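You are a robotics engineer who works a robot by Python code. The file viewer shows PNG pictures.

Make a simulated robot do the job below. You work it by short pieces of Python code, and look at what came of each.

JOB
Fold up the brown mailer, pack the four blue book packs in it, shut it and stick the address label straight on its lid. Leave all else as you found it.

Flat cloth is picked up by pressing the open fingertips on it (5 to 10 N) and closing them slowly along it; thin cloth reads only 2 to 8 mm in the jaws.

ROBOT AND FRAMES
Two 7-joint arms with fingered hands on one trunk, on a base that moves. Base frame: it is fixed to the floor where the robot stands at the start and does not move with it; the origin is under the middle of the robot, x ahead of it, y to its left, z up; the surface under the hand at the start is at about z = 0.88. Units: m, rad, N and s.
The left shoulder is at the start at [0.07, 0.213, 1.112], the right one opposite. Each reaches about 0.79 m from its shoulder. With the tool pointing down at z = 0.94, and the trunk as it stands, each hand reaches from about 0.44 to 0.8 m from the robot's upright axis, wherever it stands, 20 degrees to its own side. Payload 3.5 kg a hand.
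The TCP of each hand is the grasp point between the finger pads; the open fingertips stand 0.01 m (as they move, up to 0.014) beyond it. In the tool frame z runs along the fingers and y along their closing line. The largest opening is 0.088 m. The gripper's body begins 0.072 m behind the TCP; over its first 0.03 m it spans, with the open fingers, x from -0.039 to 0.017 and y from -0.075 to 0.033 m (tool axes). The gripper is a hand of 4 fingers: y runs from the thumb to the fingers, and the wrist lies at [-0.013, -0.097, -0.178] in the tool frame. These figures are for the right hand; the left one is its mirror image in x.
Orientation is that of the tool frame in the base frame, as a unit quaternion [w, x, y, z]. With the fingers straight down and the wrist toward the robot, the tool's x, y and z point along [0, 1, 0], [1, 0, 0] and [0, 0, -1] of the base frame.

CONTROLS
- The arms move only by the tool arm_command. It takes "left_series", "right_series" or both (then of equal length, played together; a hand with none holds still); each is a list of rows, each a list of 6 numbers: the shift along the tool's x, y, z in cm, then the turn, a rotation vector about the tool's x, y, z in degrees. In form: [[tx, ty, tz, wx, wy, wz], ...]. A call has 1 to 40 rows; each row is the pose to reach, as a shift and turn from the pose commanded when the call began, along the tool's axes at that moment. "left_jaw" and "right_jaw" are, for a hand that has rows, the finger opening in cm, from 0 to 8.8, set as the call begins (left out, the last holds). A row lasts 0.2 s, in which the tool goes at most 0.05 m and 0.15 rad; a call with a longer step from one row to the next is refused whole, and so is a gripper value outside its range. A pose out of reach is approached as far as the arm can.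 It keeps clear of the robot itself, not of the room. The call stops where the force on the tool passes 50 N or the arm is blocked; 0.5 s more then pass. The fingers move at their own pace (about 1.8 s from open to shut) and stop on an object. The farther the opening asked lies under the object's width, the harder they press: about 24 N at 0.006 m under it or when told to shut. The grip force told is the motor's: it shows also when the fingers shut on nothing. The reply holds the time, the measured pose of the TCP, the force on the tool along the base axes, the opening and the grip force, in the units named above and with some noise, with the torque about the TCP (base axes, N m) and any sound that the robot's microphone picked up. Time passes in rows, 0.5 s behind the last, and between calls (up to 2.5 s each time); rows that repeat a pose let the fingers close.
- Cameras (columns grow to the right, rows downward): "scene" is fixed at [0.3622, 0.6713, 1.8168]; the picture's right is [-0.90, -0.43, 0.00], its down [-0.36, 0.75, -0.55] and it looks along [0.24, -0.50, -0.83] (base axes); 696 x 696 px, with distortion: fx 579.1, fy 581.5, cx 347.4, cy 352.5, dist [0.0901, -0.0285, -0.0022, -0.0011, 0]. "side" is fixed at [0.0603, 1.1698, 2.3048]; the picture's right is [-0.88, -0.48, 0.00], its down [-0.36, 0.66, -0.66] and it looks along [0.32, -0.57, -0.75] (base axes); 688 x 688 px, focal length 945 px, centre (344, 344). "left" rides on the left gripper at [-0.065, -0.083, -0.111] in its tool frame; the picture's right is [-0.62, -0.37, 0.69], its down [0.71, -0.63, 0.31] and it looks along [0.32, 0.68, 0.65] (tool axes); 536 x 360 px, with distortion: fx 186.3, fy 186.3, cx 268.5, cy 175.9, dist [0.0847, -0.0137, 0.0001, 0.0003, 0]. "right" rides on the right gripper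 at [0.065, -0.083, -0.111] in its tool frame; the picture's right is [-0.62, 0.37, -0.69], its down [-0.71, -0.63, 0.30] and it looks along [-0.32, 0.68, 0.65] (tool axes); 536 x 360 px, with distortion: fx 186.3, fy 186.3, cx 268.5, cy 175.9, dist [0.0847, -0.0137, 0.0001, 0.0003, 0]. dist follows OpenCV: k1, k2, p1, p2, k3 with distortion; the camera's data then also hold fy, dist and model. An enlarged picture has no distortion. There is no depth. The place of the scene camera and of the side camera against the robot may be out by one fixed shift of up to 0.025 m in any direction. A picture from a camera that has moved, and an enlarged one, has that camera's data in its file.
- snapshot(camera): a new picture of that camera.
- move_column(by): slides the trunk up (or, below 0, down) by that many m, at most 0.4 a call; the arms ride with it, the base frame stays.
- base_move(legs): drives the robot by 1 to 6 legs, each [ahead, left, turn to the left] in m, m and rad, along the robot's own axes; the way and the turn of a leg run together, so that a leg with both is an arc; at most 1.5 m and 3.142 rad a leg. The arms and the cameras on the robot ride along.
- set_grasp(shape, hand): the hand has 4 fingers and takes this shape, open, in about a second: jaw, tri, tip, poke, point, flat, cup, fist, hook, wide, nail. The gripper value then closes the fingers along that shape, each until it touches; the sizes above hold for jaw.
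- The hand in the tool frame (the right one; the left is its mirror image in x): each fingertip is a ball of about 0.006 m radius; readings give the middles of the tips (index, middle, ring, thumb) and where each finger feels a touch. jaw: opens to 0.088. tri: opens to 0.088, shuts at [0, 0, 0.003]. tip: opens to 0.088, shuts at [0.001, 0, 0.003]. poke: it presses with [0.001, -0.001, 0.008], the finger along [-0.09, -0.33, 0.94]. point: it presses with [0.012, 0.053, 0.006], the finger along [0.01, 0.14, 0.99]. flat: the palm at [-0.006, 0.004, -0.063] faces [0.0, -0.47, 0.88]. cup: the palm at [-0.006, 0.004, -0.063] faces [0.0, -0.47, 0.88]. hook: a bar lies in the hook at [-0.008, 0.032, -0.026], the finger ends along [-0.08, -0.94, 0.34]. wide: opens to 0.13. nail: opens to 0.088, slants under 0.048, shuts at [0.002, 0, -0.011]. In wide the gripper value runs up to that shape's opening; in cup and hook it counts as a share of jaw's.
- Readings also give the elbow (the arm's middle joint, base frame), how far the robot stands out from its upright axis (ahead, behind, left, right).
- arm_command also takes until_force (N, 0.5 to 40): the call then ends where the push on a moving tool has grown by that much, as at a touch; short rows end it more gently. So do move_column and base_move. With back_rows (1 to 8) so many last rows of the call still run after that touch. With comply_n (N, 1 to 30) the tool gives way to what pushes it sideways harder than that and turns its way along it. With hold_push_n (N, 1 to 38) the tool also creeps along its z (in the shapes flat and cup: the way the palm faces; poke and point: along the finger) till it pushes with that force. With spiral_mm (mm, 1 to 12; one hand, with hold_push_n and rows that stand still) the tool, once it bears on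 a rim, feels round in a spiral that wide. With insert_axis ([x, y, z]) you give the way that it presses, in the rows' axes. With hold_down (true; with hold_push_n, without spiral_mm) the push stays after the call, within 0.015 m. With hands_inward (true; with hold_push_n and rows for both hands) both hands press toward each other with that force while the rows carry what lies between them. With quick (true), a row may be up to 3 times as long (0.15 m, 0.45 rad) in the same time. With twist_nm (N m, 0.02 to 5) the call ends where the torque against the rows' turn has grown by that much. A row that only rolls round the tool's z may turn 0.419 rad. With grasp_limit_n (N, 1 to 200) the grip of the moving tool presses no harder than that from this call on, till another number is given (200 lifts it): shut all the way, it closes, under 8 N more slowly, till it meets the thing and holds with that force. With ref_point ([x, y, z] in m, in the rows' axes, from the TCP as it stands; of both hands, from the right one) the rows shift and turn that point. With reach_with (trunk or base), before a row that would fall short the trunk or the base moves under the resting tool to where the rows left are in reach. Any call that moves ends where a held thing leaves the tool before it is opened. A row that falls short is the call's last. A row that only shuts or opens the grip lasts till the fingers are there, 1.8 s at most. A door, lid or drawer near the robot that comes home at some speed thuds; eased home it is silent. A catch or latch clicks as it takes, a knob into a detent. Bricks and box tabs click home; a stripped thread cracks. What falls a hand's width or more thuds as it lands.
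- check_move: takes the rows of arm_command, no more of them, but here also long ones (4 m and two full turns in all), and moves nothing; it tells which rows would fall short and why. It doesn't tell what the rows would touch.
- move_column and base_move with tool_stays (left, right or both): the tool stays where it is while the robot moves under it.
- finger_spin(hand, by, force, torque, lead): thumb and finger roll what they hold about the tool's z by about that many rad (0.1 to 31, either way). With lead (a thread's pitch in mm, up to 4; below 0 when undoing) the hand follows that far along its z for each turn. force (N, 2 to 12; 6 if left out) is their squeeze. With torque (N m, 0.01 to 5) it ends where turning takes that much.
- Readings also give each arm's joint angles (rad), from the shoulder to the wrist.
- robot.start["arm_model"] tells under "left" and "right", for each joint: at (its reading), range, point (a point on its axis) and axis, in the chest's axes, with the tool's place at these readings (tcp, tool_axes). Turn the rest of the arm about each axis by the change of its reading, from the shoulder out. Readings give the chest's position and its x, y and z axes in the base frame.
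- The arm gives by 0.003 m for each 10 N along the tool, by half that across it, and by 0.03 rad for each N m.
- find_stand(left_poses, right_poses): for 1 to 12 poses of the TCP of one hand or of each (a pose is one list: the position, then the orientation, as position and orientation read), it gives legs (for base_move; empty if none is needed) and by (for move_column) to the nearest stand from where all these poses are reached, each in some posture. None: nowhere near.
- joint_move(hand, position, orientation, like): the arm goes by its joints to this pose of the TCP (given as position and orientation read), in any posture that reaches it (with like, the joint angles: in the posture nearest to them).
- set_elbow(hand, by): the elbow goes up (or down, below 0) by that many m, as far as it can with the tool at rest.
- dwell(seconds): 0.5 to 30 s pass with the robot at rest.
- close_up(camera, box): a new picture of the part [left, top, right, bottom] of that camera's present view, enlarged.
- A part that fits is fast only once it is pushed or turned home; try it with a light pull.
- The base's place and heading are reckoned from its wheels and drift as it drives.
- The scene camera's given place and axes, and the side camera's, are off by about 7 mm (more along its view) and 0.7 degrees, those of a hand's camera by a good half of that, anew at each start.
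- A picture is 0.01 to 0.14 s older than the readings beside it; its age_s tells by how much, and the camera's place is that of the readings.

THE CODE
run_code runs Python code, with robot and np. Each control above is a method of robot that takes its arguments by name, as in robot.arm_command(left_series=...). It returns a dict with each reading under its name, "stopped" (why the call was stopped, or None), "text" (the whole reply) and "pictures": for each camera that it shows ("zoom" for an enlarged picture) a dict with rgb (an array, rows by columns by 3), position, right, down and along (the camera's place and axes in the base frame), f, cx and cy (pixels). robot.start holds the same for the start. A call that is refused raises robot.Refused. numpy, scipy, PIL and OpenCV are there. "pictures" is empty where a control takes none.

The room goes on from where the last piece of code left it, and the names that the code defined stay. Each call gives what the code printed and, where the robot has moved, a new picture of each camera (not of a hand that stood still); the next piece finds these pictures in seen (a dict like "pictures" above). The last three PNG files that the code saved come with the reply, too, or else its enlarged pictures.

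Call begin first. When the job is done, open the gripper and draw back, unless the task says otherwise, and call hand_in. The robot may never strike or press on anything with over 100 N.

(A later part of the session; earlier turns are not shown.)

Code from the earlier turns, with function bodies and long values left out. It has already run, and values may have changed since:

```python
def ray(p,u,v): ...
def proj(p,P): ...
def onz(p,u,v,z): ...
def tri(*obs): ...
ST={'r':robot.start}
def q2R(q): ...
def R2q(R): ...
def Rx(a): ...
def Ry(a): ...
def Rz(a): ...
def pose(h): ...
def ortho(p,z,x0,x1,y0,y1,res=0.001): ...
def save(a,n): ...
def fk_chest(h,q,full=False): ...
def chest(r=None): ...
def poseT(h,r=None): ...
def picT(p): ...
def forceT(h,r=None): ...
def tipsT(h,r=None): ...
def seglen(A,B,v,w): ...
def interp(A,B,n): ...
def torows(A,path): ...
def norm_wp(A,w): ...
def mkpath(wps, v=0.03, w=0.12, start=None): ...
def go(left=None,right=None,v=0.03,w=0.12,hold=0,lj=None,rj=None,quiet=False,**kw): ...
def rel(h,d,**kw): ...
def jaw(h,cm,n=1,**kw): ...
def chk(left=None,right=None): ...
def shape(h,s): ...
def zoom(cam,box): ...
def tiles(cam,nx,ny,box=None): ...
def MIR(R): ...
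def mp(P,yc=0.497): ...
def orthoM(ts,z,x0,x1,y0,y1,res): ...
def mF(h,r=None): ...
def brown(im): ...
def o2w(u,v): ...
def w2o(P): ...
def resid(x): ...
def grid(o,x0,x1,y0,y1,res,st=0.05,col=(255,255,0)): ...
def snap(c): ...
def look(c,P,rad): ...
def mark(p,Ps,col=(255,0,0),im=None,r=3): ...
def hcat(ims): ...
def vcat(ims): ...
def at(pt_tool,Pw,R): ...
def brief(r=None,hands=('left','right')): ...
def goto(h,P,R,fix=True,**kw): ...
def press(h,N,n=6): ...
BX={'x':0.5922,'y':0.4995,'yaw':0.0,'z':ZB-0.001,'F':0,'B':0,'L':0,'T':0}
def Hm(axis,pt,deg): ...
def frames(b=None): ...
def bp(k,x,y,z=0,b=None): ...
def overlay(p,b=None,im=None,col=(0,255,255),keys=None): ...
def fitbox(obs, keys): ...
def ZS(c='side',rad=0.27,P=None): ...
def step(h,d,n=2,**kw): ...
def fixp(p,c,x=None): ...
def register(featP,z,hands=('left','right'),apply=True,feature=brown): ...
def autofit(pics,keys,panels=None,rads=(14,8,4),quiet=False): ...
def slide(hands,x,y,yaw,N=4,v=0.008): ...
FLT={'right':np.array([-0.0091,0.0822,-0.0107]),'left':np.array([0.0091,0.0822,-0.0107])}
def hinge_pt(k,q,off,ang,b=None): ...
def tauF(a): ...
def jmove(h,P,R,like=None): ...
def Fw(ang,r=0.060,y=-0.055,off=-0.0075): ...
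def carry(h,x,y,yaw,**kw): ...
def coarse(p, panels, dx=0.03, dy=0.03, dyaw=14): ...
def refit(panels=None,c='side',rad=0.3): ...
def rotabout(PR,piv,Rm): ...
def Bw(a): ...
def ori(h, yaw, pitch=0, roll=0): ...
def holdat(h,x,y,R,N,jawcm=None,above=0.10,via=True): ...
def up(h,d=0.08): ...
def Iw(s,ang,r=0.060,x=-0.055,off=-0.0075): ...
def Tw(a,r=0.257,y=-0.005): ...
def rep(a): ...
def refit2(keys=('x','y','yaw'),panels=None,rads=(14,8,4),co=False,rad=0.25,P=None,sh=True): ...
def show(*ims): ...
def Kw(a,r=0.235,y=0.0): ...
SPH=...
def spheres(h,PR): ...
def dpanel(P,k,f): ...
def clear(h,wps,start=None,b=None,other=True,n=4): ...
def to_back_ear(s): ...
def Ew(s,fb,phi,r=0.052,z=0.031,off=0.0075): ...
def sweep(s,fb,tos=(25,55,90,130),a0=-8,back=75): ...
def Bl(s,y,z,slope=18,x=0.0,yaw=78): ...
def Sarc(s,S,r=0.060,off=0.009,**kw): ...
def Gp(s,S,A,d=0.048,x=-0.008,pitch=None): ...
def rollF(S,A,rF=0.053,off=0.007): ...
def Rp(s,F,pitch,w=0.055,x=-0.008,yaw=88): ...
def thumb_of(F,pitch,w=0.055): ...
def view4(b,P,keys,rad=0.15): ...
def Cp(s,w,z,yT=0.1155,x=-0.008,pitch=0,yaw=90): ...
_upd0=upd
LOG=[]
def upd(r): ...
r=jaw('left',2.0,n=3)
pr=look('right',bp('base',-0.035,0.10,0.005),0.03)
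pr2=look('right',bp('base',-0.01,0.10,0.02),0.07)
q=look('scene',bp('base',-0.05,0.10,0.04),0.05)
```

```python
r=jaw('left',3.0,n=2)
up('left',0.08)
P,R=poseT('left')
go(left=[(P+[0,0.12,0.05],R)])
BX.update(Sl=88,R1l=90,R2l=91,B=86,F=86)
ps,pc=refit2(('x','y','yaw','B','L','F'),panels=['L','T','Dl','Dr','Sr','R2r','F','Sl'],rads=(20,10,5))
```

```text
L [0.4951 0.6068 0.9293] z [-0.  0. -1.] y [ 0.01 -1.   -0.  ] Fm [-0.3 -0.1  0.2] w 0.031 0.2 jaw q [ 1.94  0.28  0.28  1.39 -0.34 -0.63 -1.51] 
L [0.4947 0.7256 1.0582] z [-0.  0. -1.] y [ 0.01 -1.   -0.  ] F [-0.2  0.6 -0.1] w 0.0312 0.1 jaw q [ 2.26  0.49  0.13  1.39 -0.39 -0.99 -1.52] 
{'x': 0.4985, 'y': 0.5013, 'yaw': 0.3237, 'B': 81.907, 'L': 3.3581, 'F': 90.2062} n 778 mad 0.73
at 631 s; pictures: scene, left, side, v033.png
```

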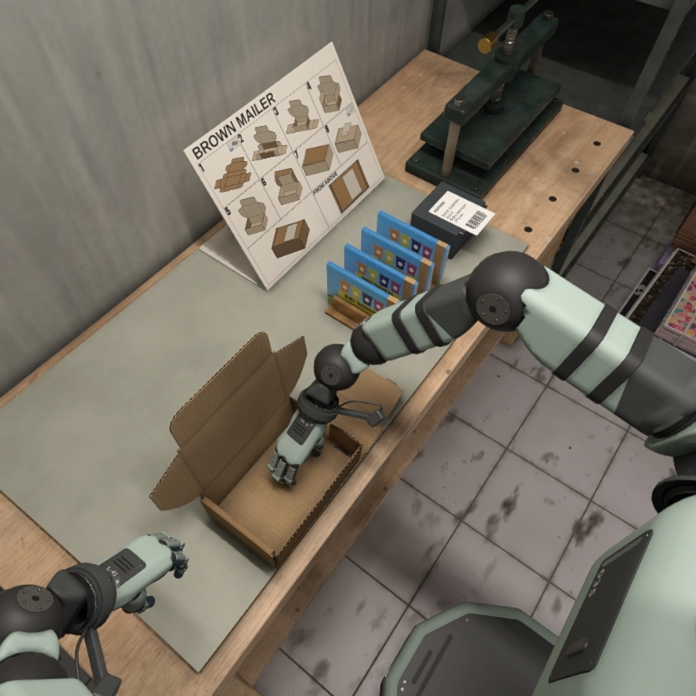

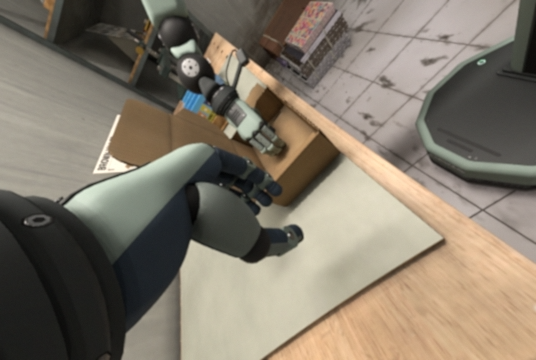

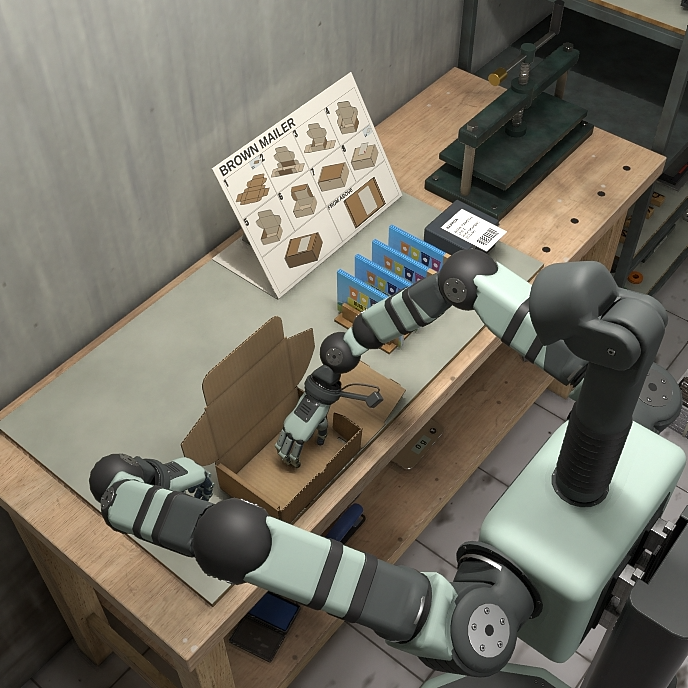

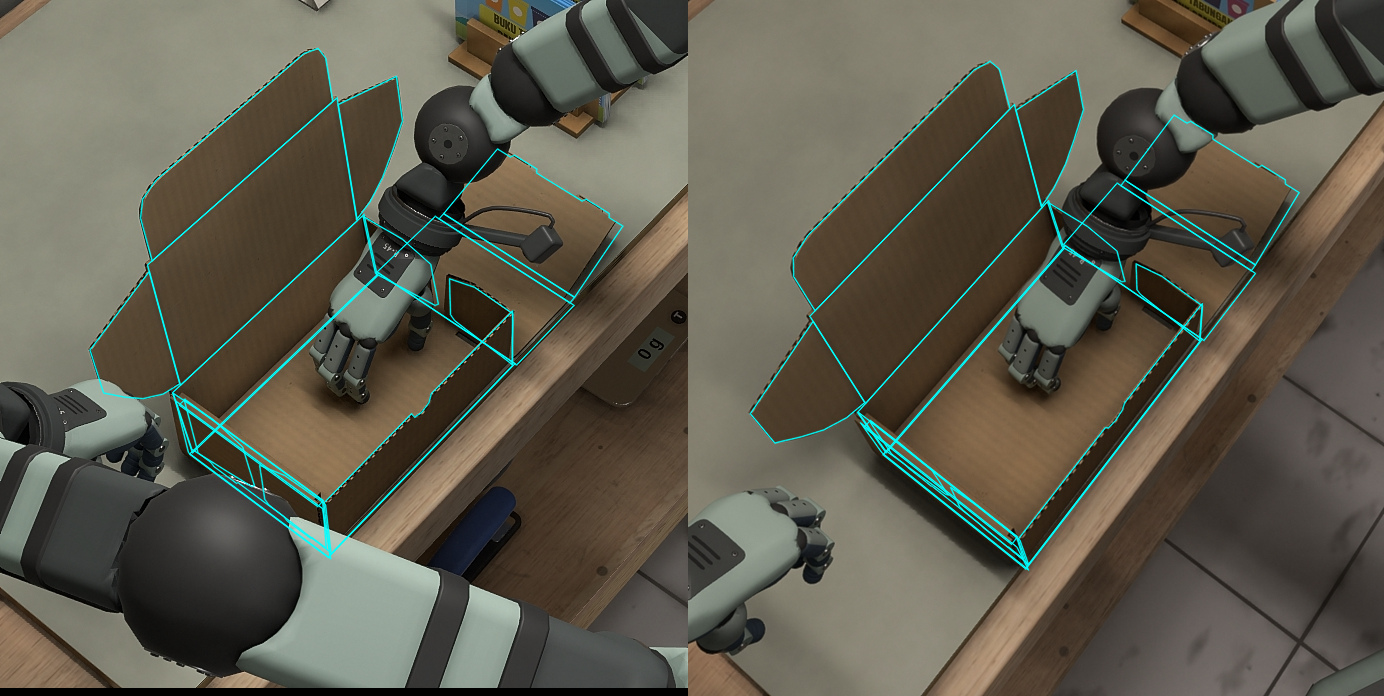

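```python
BX.update(x=0.503,y=0.5015,yaw=0.84,F=86,B=85)
autofit([ps,pc],['B','L','F'],panels=['L','T','Dl','Dr','F'],rads=(10,5))
print(SPH, FLT)
def Rarc(s,A,r=0.055,off=0.008,**kw):
    a=np.radians(A); return Bl(s,0.1825+r*np.cos(a)+off*np.sin(a),max(0.009,r*np.sin(a)-off*np.cos(a)),**kw)
for yaw in (30,45,60,75):
  for slope in (18,30):
    Wr=[Bl('r',0.275,0.06,yaw=yaw,slope=slope,x=-0.01),Bl('r',0.275,0.009,yaw=yaw,slope=slope,x=-0.01),Bl('r',0.24,0.009,yaw=yaw,slope=slope,x=-0.01)]+[Rarc('r',A,yaw=yaw,slope=slope,x=-0.01) for A in (30,60,90,120,150)]
    print(yaw,slope,end=' '); clear('right',Wr,start=Wr[0],other=False,n=4)
```

```text
{'B': 85.714, 'L': -0.3429, 'F': 86.4662} n 492 mad 1.06
{'cam': ((0.068, -0.089, -0.117), 0.023), 'stalk': ((0.035, -0.075, -0.125), 0.012), 'flange': ((-0.013, -0.06, -0.13), 0.04), 'wrist': ((-0.013, -0.097, -0.178), 0.047), 'palm': ((-0.01, 0.008, -0.085), 0.027), 'palm2': ((-0.01, -0.022, -0.098), 0.03)} {'right': array([-0.0091,  0.0822, -0.0107]), 'left': array([ 0.0091,  0.0822, -0.0107])}
30 18 clear [(('palm', 'P_R2r'), 33, 0.4), (('palm', 'board'), 44, 0.24), (('palm', 'table'), 54, 0.24), (('palm', 'P_F'), 55, 0.96)]
30 30 clear [(('palm', 'P_R2r'), 41, 0.4), (('palm', 'P_F'), 54, 0.96), (('palm', 'P_eFr'), 55, 0.96), (('palm', 'board'), 60, 0.24)]
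45 18 clear [(('palm', 'P_R2r'), 41, 0.4), (('palm', 'board'), 43, 0.24), (('palm2', 'board'), 49, 0.24), (('palm', 'table'), 54, 0.24)]
45 30 clear [(('palm', 'P_R2r'), 46, 0.4), (('palm', 'book0'), 49, 0.12), (('palm', 'board'), 60, 0.24), (('palm2', 'book0'), 66, 0.16)]
60 18 clear [(('palm', 'book0'), 40, 0.04), (('palm', 'board'), 43, 0.24), (('palm2', 'board'), 48, 0.24), (('palm', 'P_R2r'), 49, 0.4)]
60 30 clear [(('palm', 'book0'), 33, 0.12), (('palm2', 'book0'), 45, 0.28), (('palm', 'P_R2r'), 51, 0.4), (('palm2', 'book1'), 51, 0.16)]
75 18 clear [(('palm', 'book0'), 19, 0.28), (('flange', 'book1'), 22, 0.36), (('flange', 'book2'), 24, 0.2), (('palm2', 'book1'), 24, 0.08)]
75 30 clear [(('palm', 'book0'), 16, 0.12), (('flange', 'book1'), 18, 0.28), (('palm2', 'book0'), 20, 0.36), (('flange', 'book0'), 23, 0.4)]
at 631 s; pictures: none, as the robot has not moved
```

```python
up('right',0.12)
Wr0=Bl('r',0.285,0.11,yaw=50,slope=18,x=-0.015)
mid=(np.array([0.47,0.30,1.06]),ori('right',60,0))
clear('right',[mid,Wr0]); chk(right=[mid,Wr0])
go(right=[mid])
shape('right','flat')
go(right=[Wr0],hold=2); print(np.array(ST['r']['right_fingertips']), tipsT('right')-bp('base',0,0))
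r=holdat('left',-0.005,0.03,ori('left',85),20,jawcm=5,above=0.14)
ps,pc=refit2(('x','y','yaw'),panels=['Sr','R2r','F','Sl','L','Dl','Dr'],rads=(10,5))
```

```text
clear [(('flange', 'P_T'), 49, 0.0), (('palm', 'P_L'), 51, 0.0), (('palm', 'P_T'), 52, 0.0), (('palm2', 'P_T'), 53, 0.0)]
every row is in reach
right fingertips at the last pose, as now bent (base frame): [[0.476, 0.102, 0.982], [0.486, 0.092, 0.982], [0.496, 0.082, 0.984], [0.434, 0.059, 0.972]]
R [0.4691 0.2995 1.0591] z [-0.01 -0.   -1.  ] y [ 0.49  0.87 -0.  ] F [-0.1  0.3 -0.1] w 0.0487 0.1 jaw q [ 2.52  0.38 -0.01  1.85 -0.36 -0.42 -1.14] 
R [0.4686 0.2996 1.0591] z [-0.01 -0.   -1.  ] y [ 0.49  0.87 -0.  ] F [ 0.5 -0.6 -0.8] w 0.0802 0.0 flat q [ 2.52  0.38 -0.01  1.86 -0.36 -0.42 -1.14] 
R [0.437  0.1624 0.9796] z [ 0.12  0.14 -0.98] y [0.62 0.76 0.18] Fm [-0.1 -0.2  0.3] w 0.0 0.1 flat q [ 2.42  0.78 -0.31  1.81 -0.55 -0.37 -1.46] 
[[ 0.0103  0.0815 -0.0197]
 [-0.0089  0.0897 -0.0168]
 [-0.0271  0.0827 -0.0202]
 [ 0.0345  0.0467 -0.0401]] [[-0.0259 -0.273   0.1196]
 [-0.0055 -0.2784  0.1183]
 [ 0.0039 -0.2957  0.1205]
 [-0.0686 -0.2872  0.1333]]
L [0.4984 0.531  0.9046] z [ 0.01 -0.01 -1.  ] y [ 0.1  -0.99  0.01] Fm [-1.   1.8 17.8] w 0.05 0.0 jaw q [ 1.86  0.13  0.35  1.34 -0.32 -0.46 -1.36] {'touch': [[-0.0101, 0.0332, 0.0098], [0.007, 0.0306, 0.0103], None, [-0.0041, -0.0348, 0.0091]]}
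{'x': 0.5034, 'y': 0.5009, 'yaw': 0.7737} n 515 mad 0.76
at 646 s; pictures: scene, right, left, side, v034.png
```

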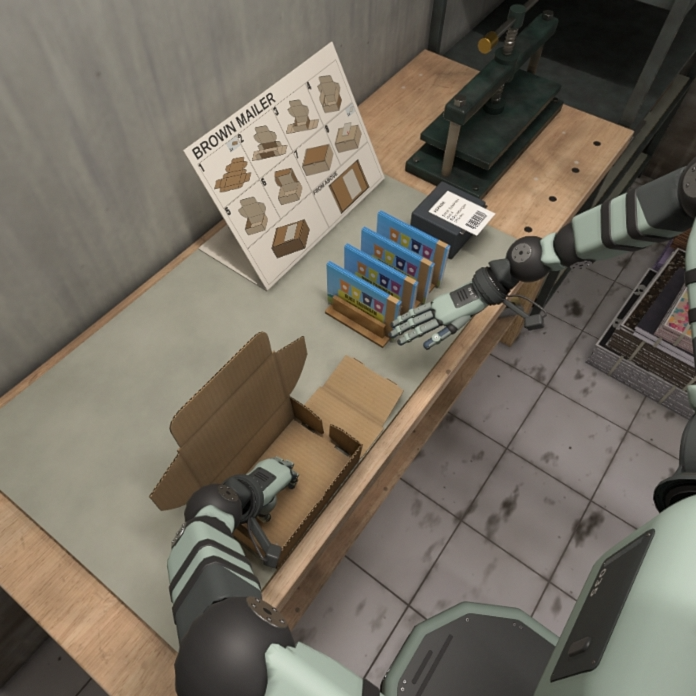

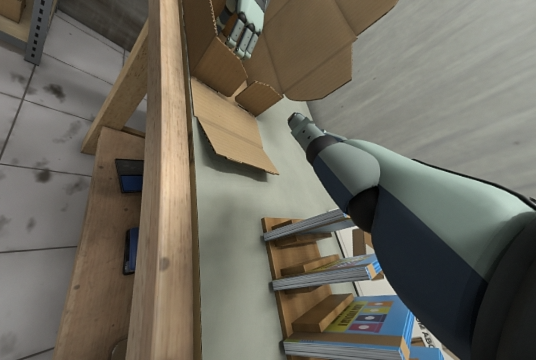

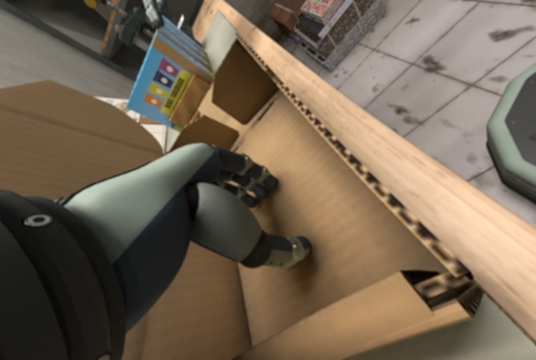

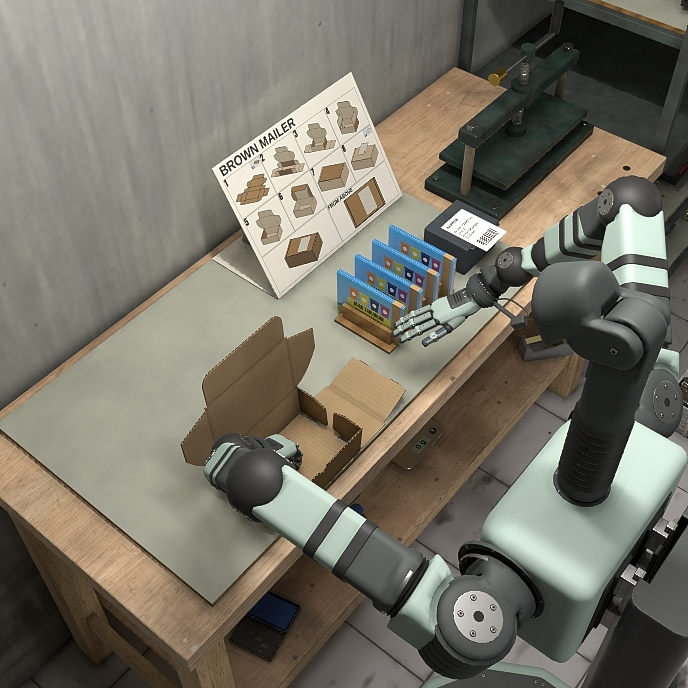

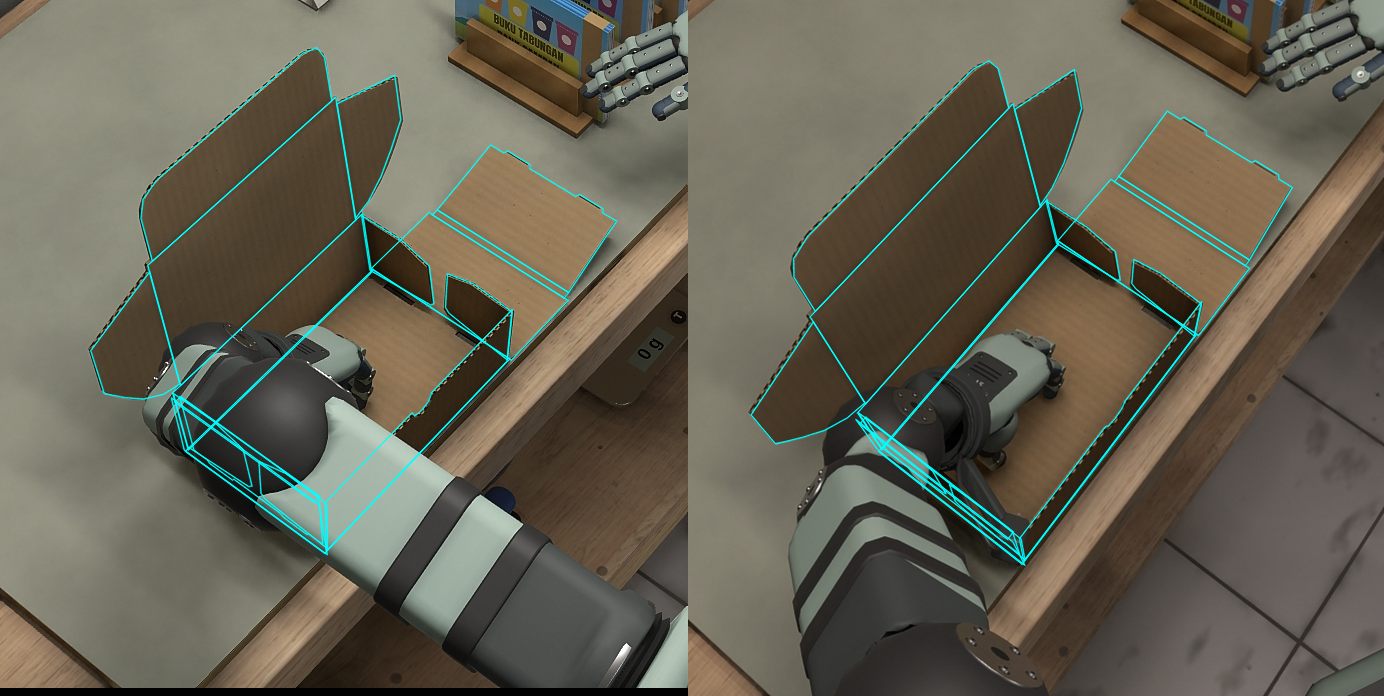

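```python
FLT['right']=np.array([-0.0089,0.0897,-0.0168])
kw_=dict(yaw=52,slope=22,x=-0.005)
Wr=[Bl('r',0.274,0.05,**kw_),Bl('r',0.274,0.0095,**kw_),Bl('r',0.243,0.0095,**kw_)]
Wa=[Rarc('r',A,r=0.052,**kw_) for A in (30,45,60,75,90,105,120,135,150)]
clear('right',Wr+Wa); chk(right=Wr+Wa)
r=go(right=Wr[:1]); r=go(right=Wr[1:2],v=0.008,until_force=3,hold=2); print(tipsT('right')-bp('base',0,0))
r=go(right=Wr[2:],v=0.008,until_force=4,hold=2)
r=go(right=Wa[:3],v=0.008,hold=2)
V=view4(dict(BX,R1r=30,R2r=30),bp('base',0,-0.18,0.03),['R2r','Sr'],rad=0.12)
```

```text
clear [(('palm', 'board'), 43, 0.32), (('palm', 'P_R2r'), 46, 0.5), (('palm', 'book0'), 47, 0.18), (('palm2', 'board'), 50, 0.32)]
every row is in reach
right fingertips at the last pose, as now bent (base frame): [[0.539, 0.27, 0.928], [0.558, 0.261, 0.925], [0.565, 0.243, 0.928], [0.496, 0.263, 0.944]]
R [0.4438 0.1615 0.9172] z [ 0.06  0.09 -0.99] y [0.6  0.79 0.11] F [-0.2 -0.2 -0.9] w 0.0 0.2 flat q [ 2.15  0.75 -0.17  1.67 -0.55 -0.34 -1.47] 
R [0.4426 0.1638 0.8772] z [ 0.06  0.09 -0.99] y [0.61 0.79 0.11] Fm [-0.2  0.1  0. ] w 0.0 0.0 flat q [ 1.99  0.76 -0.09  1.6  -0.58 -0.29 -1.48] 
[[-0.0209 -0.2682  0.0115]
 [-0.0005 -0.2732  0.0094]
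 [ 0.0095 -0.2901  0.0121]
 [-0.0625 -0.2827  0.0281]]
R [0.4408 0.1931 0.8764] z [ 0.06  0.08 -0.99] y [0.6  0.79 0.1 ] Fm [-0.   0.1  0. ] w 0.0 0.0 flat q [ 2.    0.71 -0.07  1.68 -0.56 -0.21 -1.48] 
R [0.441  0.2213 0.9098] z [ 0.06  0.08 -0.99] y [0.6  0.79 0.1 ] Fm [-0.1 -1.3 -0.5] w 0.0804 0.2 flat q [ 2.12  0.66 -0.09  1.8  -0.51 -0.16 -1.45] {'touch': [[0.0137, 0.0822, -0.024], None, None, None]}
at 655 s; pictures: scene, right, left, side, v035.png
```

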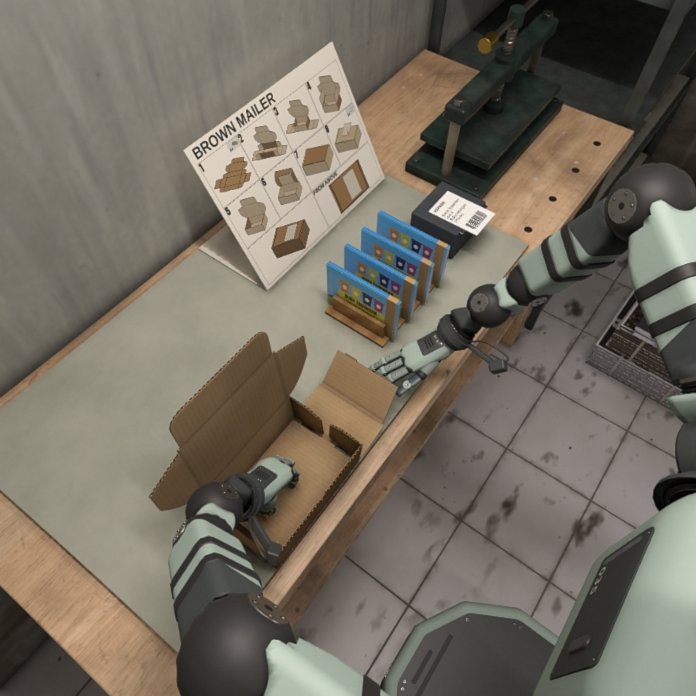

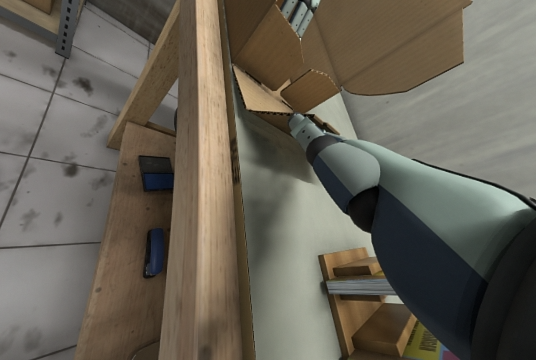

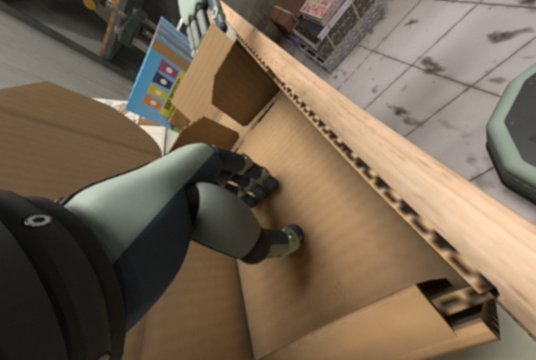

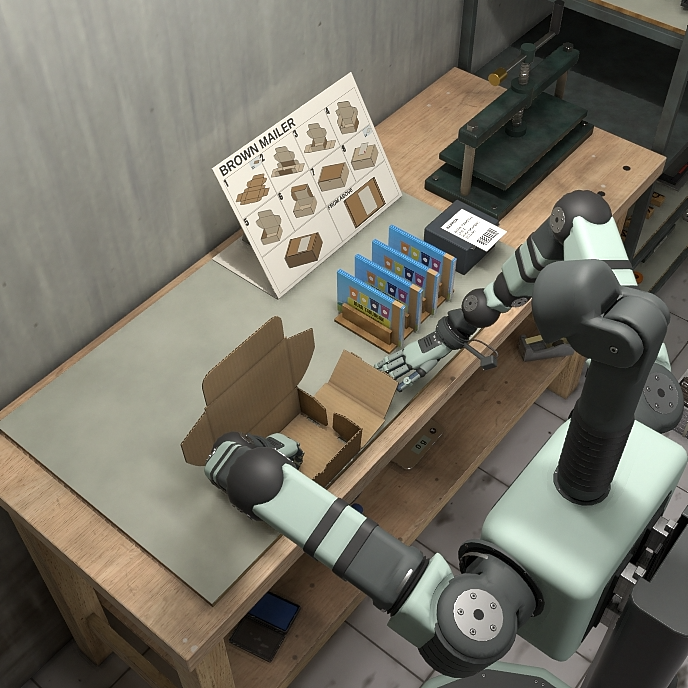

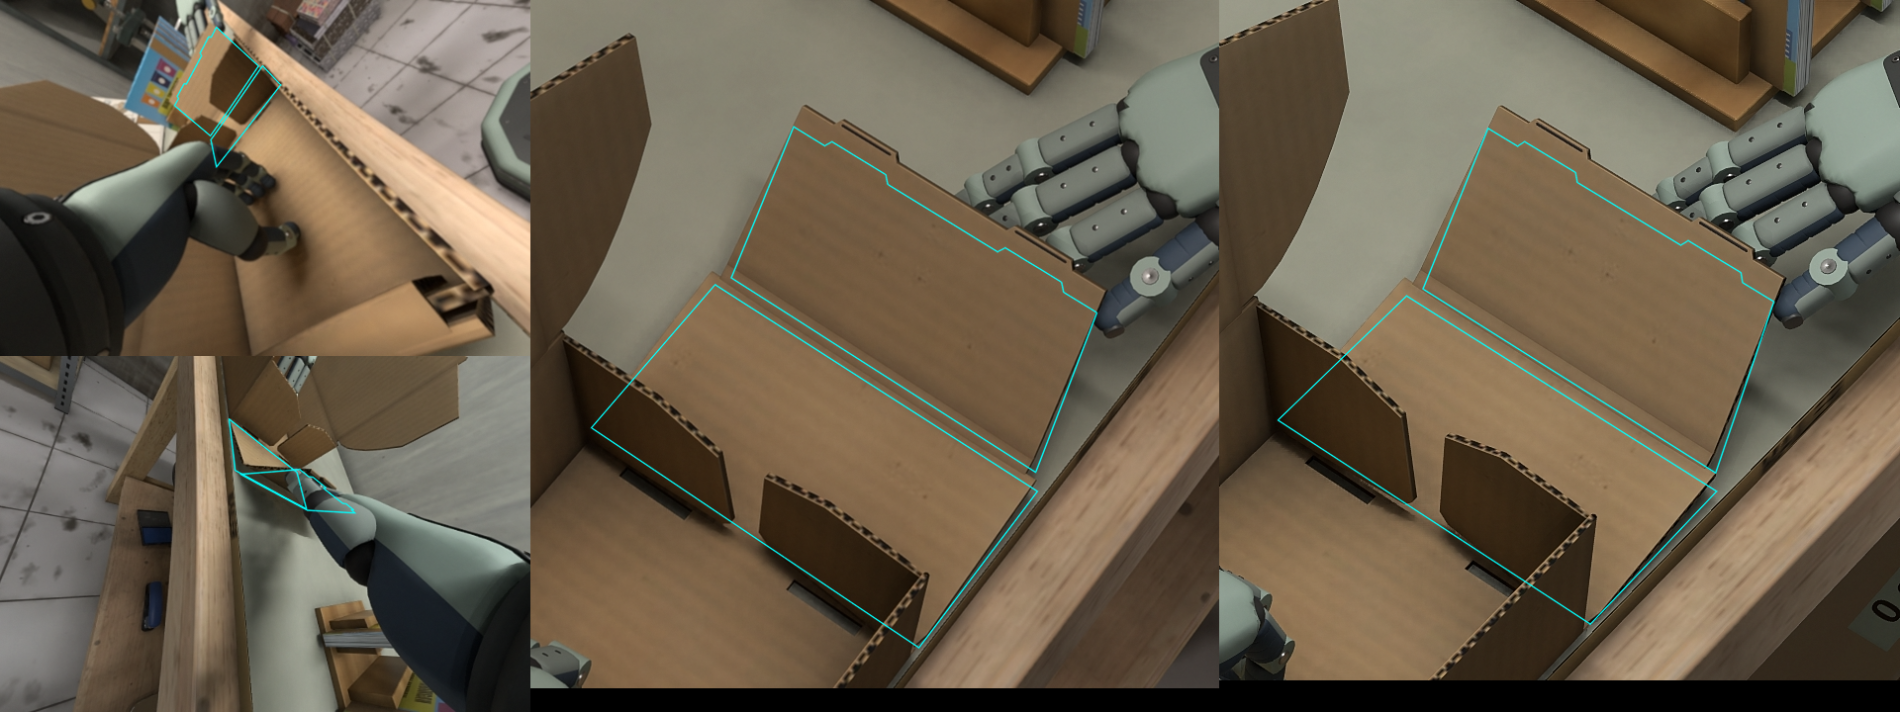

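```python
r=go(right=Wa[3:6],v=0.008,hold=2)
r=go(right=Wa[6:],v=0.008,hold=2,until_force=8)
V=view4(dict(BX,R1r=75,R2r=75),bp('base',0,-0.16,0.03),['R2r','Sr'],rad=0.12)
```

```text
R [0.4413 0.2593 0.9206] z [ 0.07  0.09 -0.99] y [0.6  0.79 0.11] Fm [ 0.5 -3.   0.3] w 0.0003 0.1 flat q [ 2.15  0.6  -0.04  1.88 -0.48 -0.07 -1.4 ] {'touch': [[0.0142, 0.0878, -0.0204], None, None, None]}
R [0.4395 0.2715 0.9195] z [ 0.08  0.11 -0.99] y [0.6  0.79 0.13] F [-1.9 -5.2  6. ] w 0.0003 0.0 flat q [ 2.13  0.59 -0.02  1.9  -0.49 -0.05 -1.4 ] {'touch': [[0.0136, 0.089, -0.0245], None, None, None]}
  > stopped in row 4 (right hand): the force on the tool changed by as much as was asked; the commanded pose now lies on the row's line, as far along as the tool got
at 658 s; pictures: scene, right, side, v036.png
```

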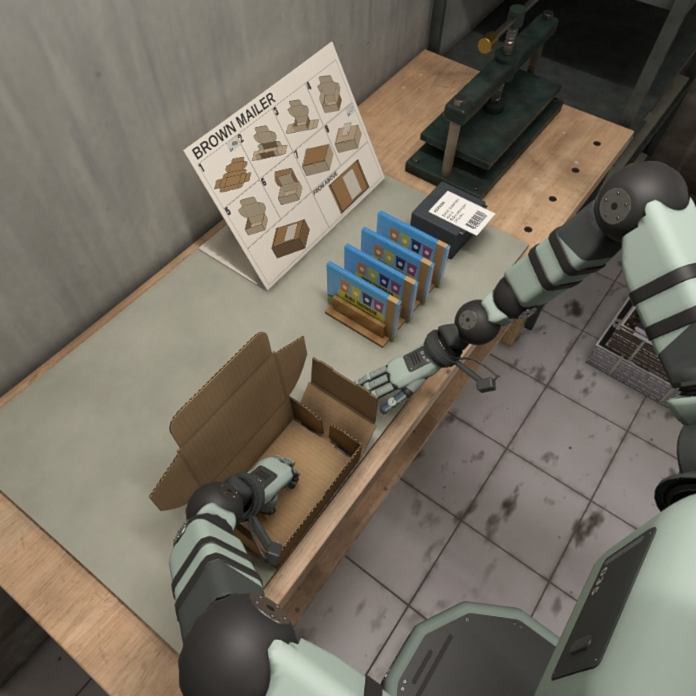

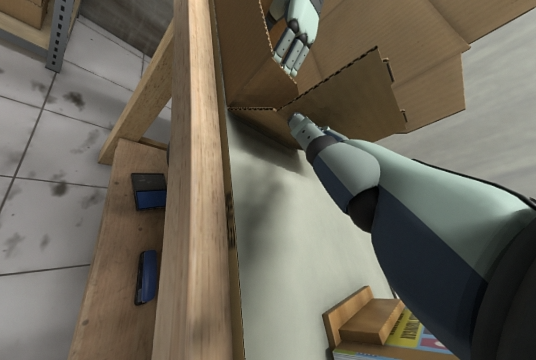

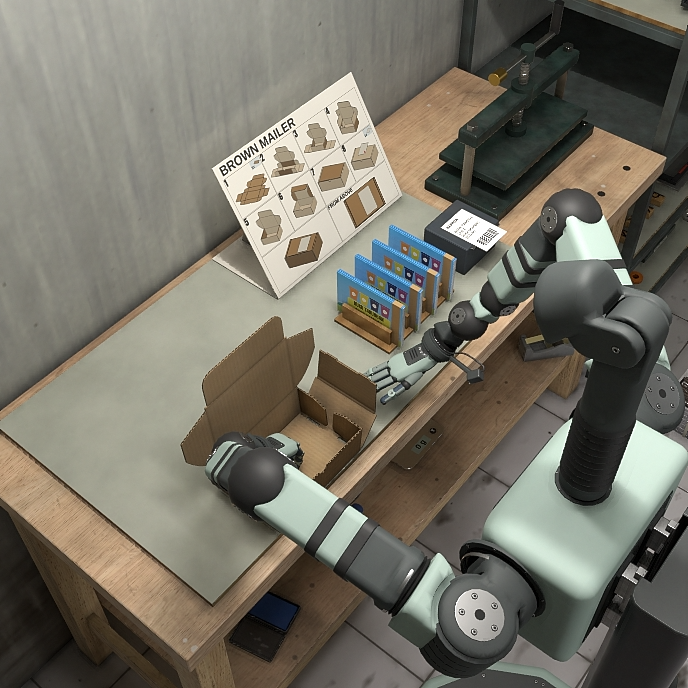

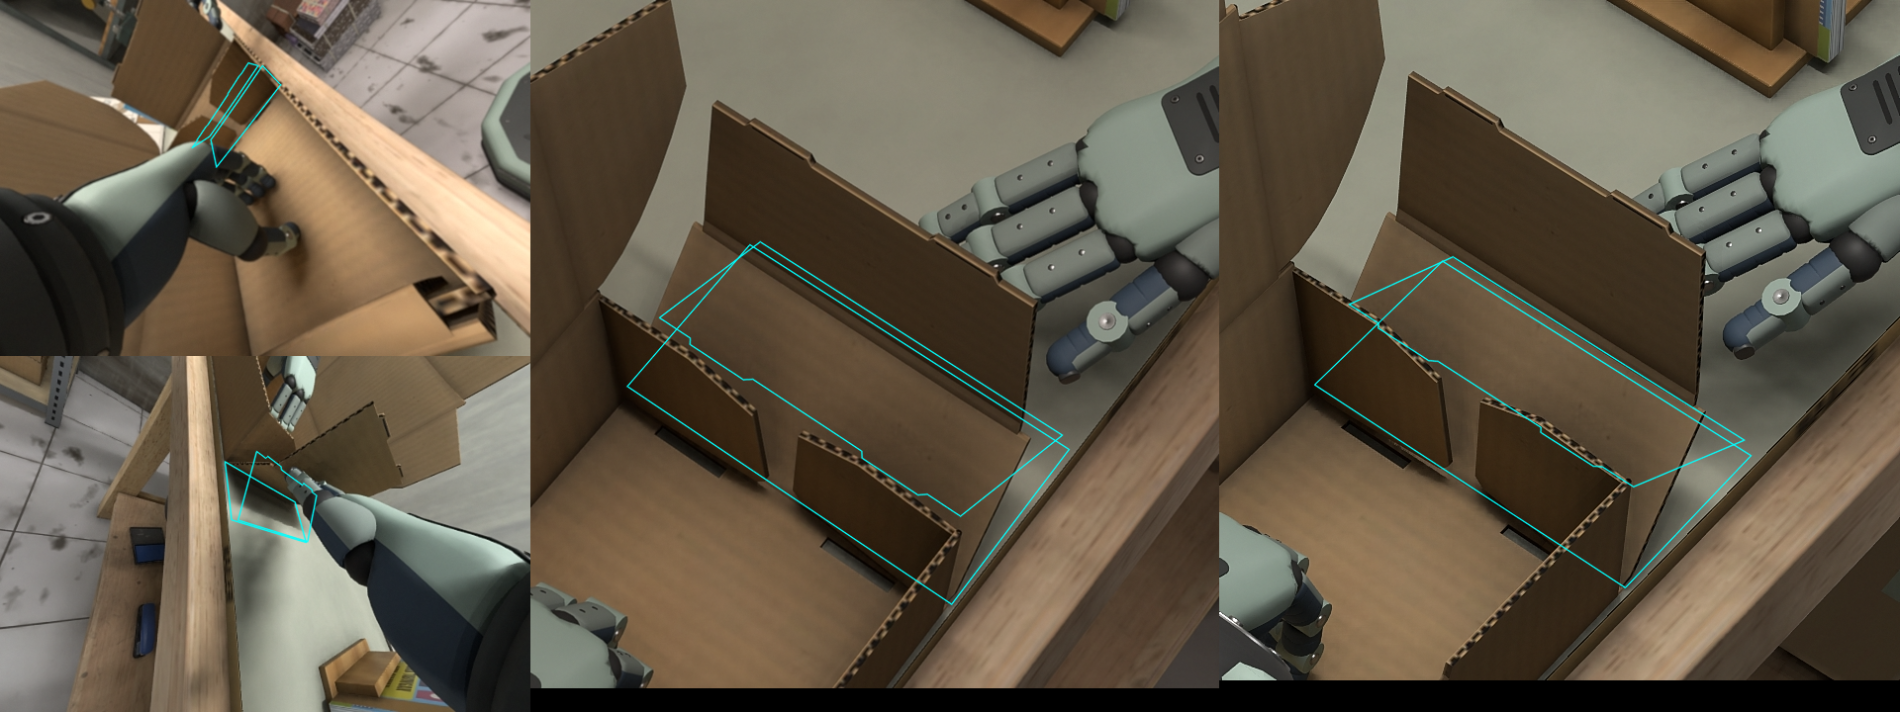

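```python
s,q,p,pr=V
BX.update(Sr=35,R1r=32,R2r=33)
b0=dict(BX)
autofit([s,q,pr],['Sr','R2r','roll'] if 'roll' in BX else ['Sr','R2r'],panels=['Sr','R2r'],rads=(30,15,6))
print(tipsT('right')-bp('base',0,0))
print(bp('Sr',0,-0.1795)-bp('base',0,0))
show(overlay(pr,keys=['Sr','R2r','base']),overlay(q,keys=['Sr','R2r','base','eFr','eBr']),overlay(s,keys=['Sr','R2r','base','eFr','eBr']))
```

```text
{'Sr': 54.0511, 'R2r': -6.1407} n 141 mad 0.72
[[-0.0232 -0.16    0.0594]
 [-0.0044 -0.1656  0.0538]
 [ 0.0057 -0.1824  0.0562]
 [-0.0665 -0.1758  0.0714]]
[ 0.002  -0.1498  0.0583]
at 658 s; pictures: v037.png
```

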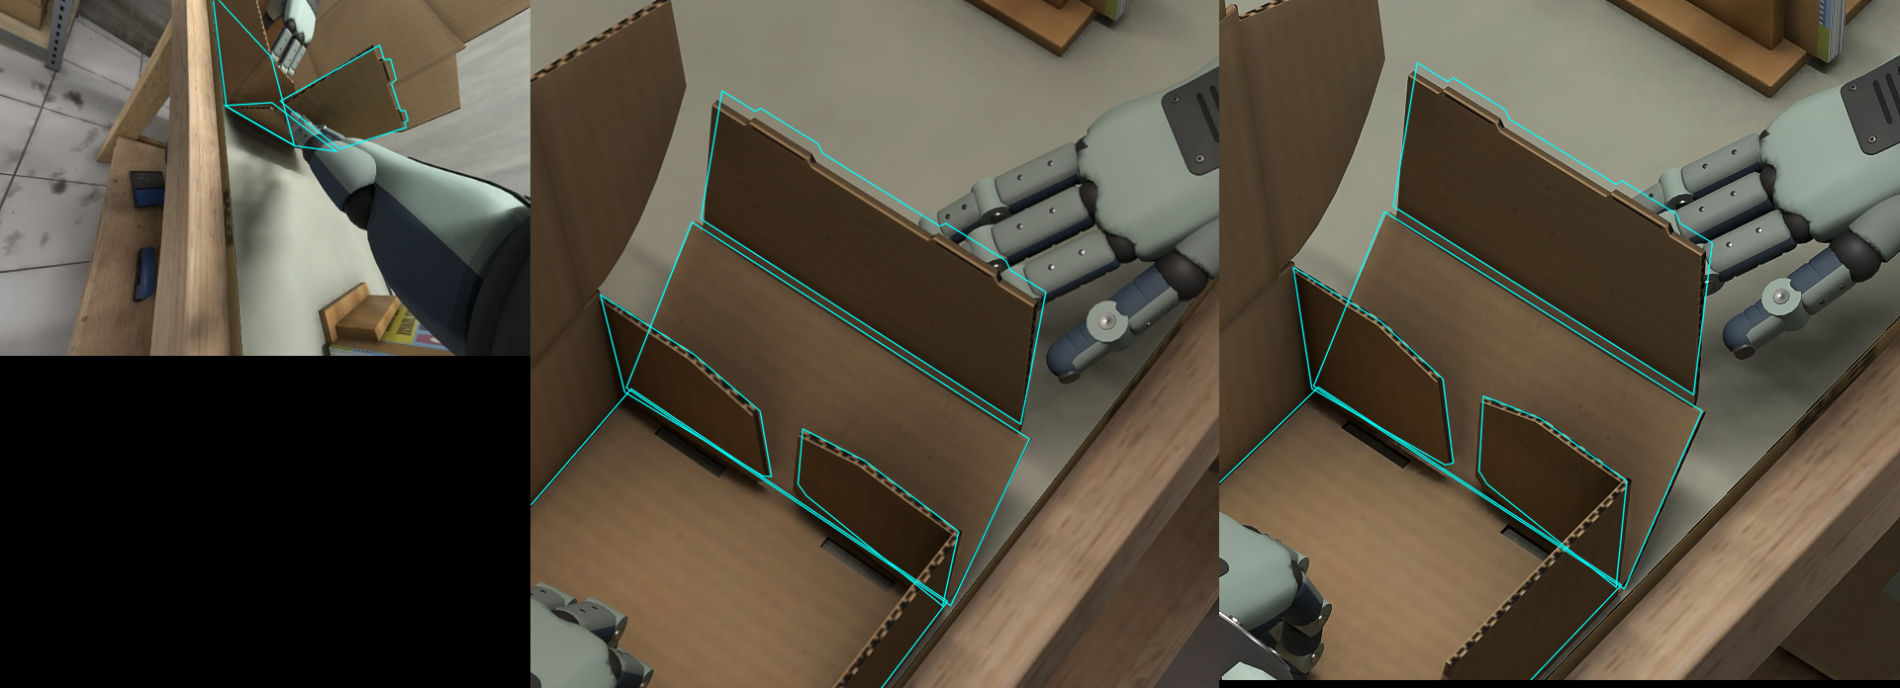

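```python
P,R=poseT('right'); d=Rz(BX['yaw'])@np.array([0,1,0.])
r=go(right=[(P+d*0.012+[0,0,-0.001],R)],v=0.004,hold=2)
r=go(right=[(P+d*0.030+[0,0,0.001],R)],v=0.005,hold=2)
r=go(right=[(P+d*0.041+[0,0,0.002],R)],v=0.004,hold=2)
print(tipsT('right')-bp('base',0,0))
r=go(right=[(P+d*0.046+[0,0,0.002],R)],v=0.002,hold=2,until_force=4)
print(tipsT('right')-bp('base',0,0))
V=view4(dict(BX,Sr=90,R1r=15,R2r=15),bp('base',0,-0.12,0.05),['R2r','Sr'],rad=0.12)
```

```text
R [0.442  0.2845 0.9241] z [ 0.09  0.13 -0.99] y [0.6  0.79 0.16] Fm [-3.7 -8.  14.4] w 0.0003 0.0 flat q [ 2.13  0.58  0.    1.9  -0.5  -0.02 -1.4 ] {'touch': [[0.0139, 0.0903, -0.0251], None, None, None]}
R [0.4416 0.3055 0.9244] z [ 0.1   0.13 -0.99] y [0.6  0.79 0.16] Fm [-3.  -4.8 23. ] w 0.0003 0.2 flat q [ 2.11  0.54  0.04  1.93 -0.49  0.03 -1.38] {'touch': [[0.0131, 0.0935, -0.0301], None, None, None]}
R [0.4392 0.3152 0.9257] z [ 0.08  0.11 -0.99] y [0.6  0.79 0.14] Fm [-1.4 -2.1 26.6] w 0.0003 0.1 flat q [ 2.12  0.51  0.05  1.94 -0.46  0.05 -1.35] {'touch': [[0.013, 0.0955, -0.0329], None, None, None]}
[[-0.0229 -0.1135  0.0754]
 [-0.0048 -0.1221  0.0607]
 [ 0.0052 -0.139   0.0631]
 [-0.067  -0.1324  0.078 ]]
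R [0.4384 0.3169 0.9229] z [ 0.08  0.11 -0.99] y [0.6  0.79 0.14] Fm [-1.2 -1.5 27.5] w 0.0003 0.0 flat q [ 2.11  0.51  0.06  1.94 -0.46  0.06 -1.35] {'touch': [[0.0123, 0.0959, -0.0365], None, None, None]}
[[-0.022  -0.1103  0.0751]
 [-0.0056 -0.1204  0.0577]
 [ 0.0045 -0.1372  0.0601]
 [-0.0677 -0.1307  0.0751]]
at 664 s; pictures: scene, right, side, v038.png
```

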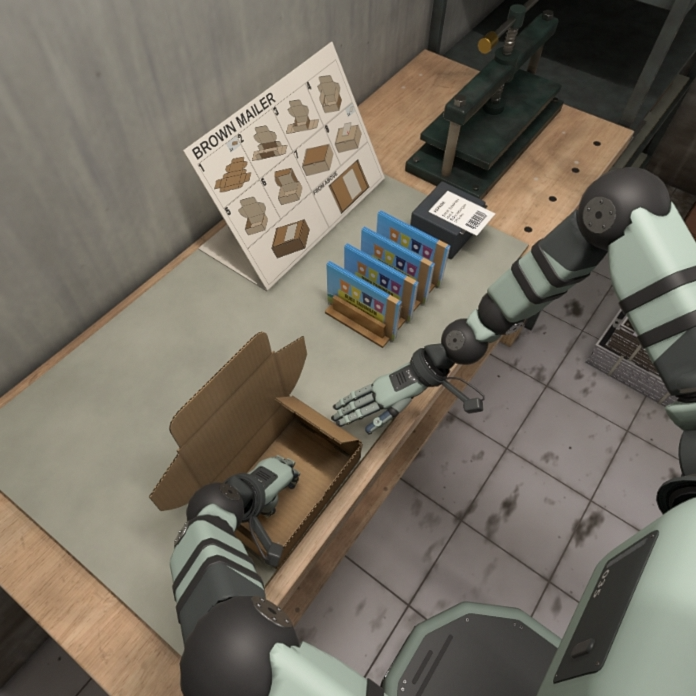

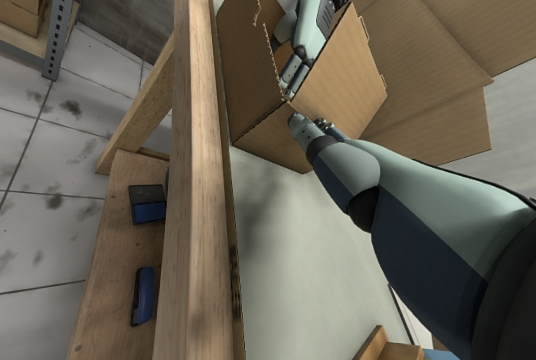

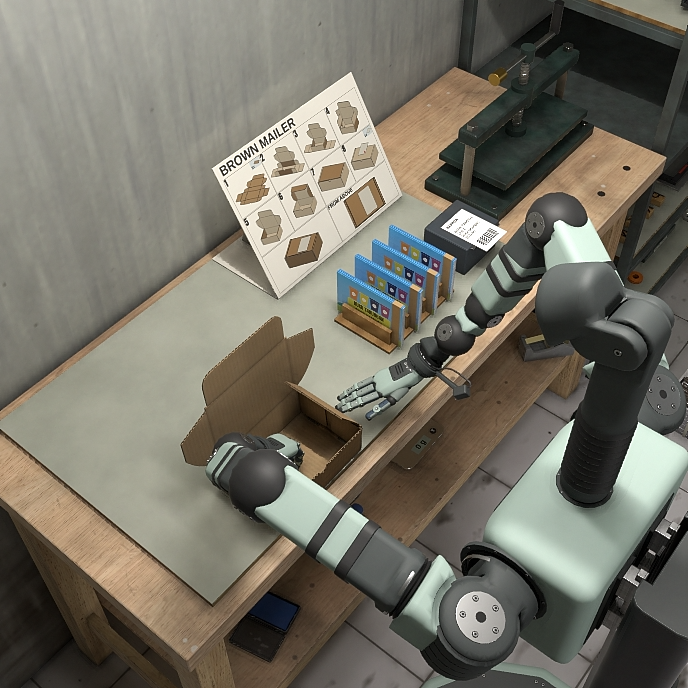

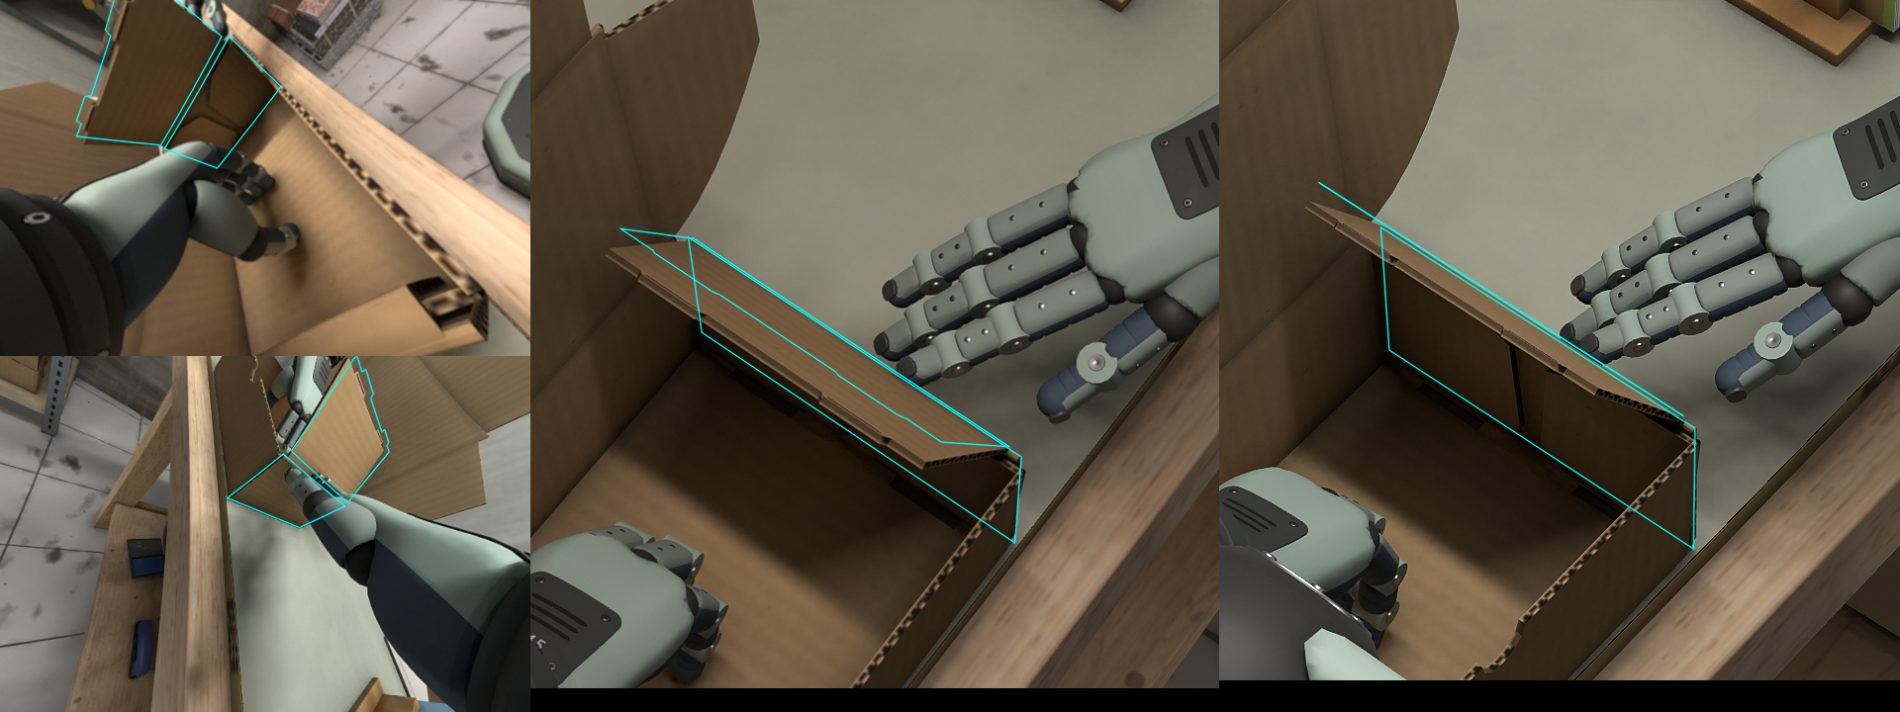

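```python
P,R=poseT('right')
r=go(right=[(P-d*0.004+[0,0,0.012],R),(P-d*0.03+[0,0,0.015],R),(P-d*0.08+[0,0,0.05],R)],v=0.008,hold=2)
P,R=poseT('right')
r=go(right=[(P+[0,0,0.06],R)])
shape('right','jaw')
BX.update(Sr=58,R1r=15,R2r=15)
V=view4(BX,bp('base',0,-0.12,0.05),['R2r','Sr'],rad=0.14)
```

```text
R [0.4374 0.2352 0.9609] z [ 0.02  0.03 -1.  ] y [0.6  0.8  0.03] Fm [-0.4  0.4 -0. ] w 0.0805 0.0 flat q [ 2.33  0.56 -0.13  1.92 -0.41 -0.19 -1.35] 
R [0.4383 0.2347 1.0192] z [ 0.02  0.02 -1.  ] y [0.6  0.8  0.03] F [-0.3  0.1 -0.1] w 0.0805 0.0 flat q [ 2.52  0.53 -0.18  1.96 -0.38 -0.29 -1.27] 
R [0.4388 0.2346 1.0189] z [ 0.02  0.02 -1.  ] y [0.6  0.8  0.03] F [ 0.3 -0.4  0.4] w 0.0817 0.1 jaw q [ 2.52  0.53 -0.18  1.96 -0.38 -0.29 -1.27]
at 670 s; pictures: scene, right, side, v039.png
```

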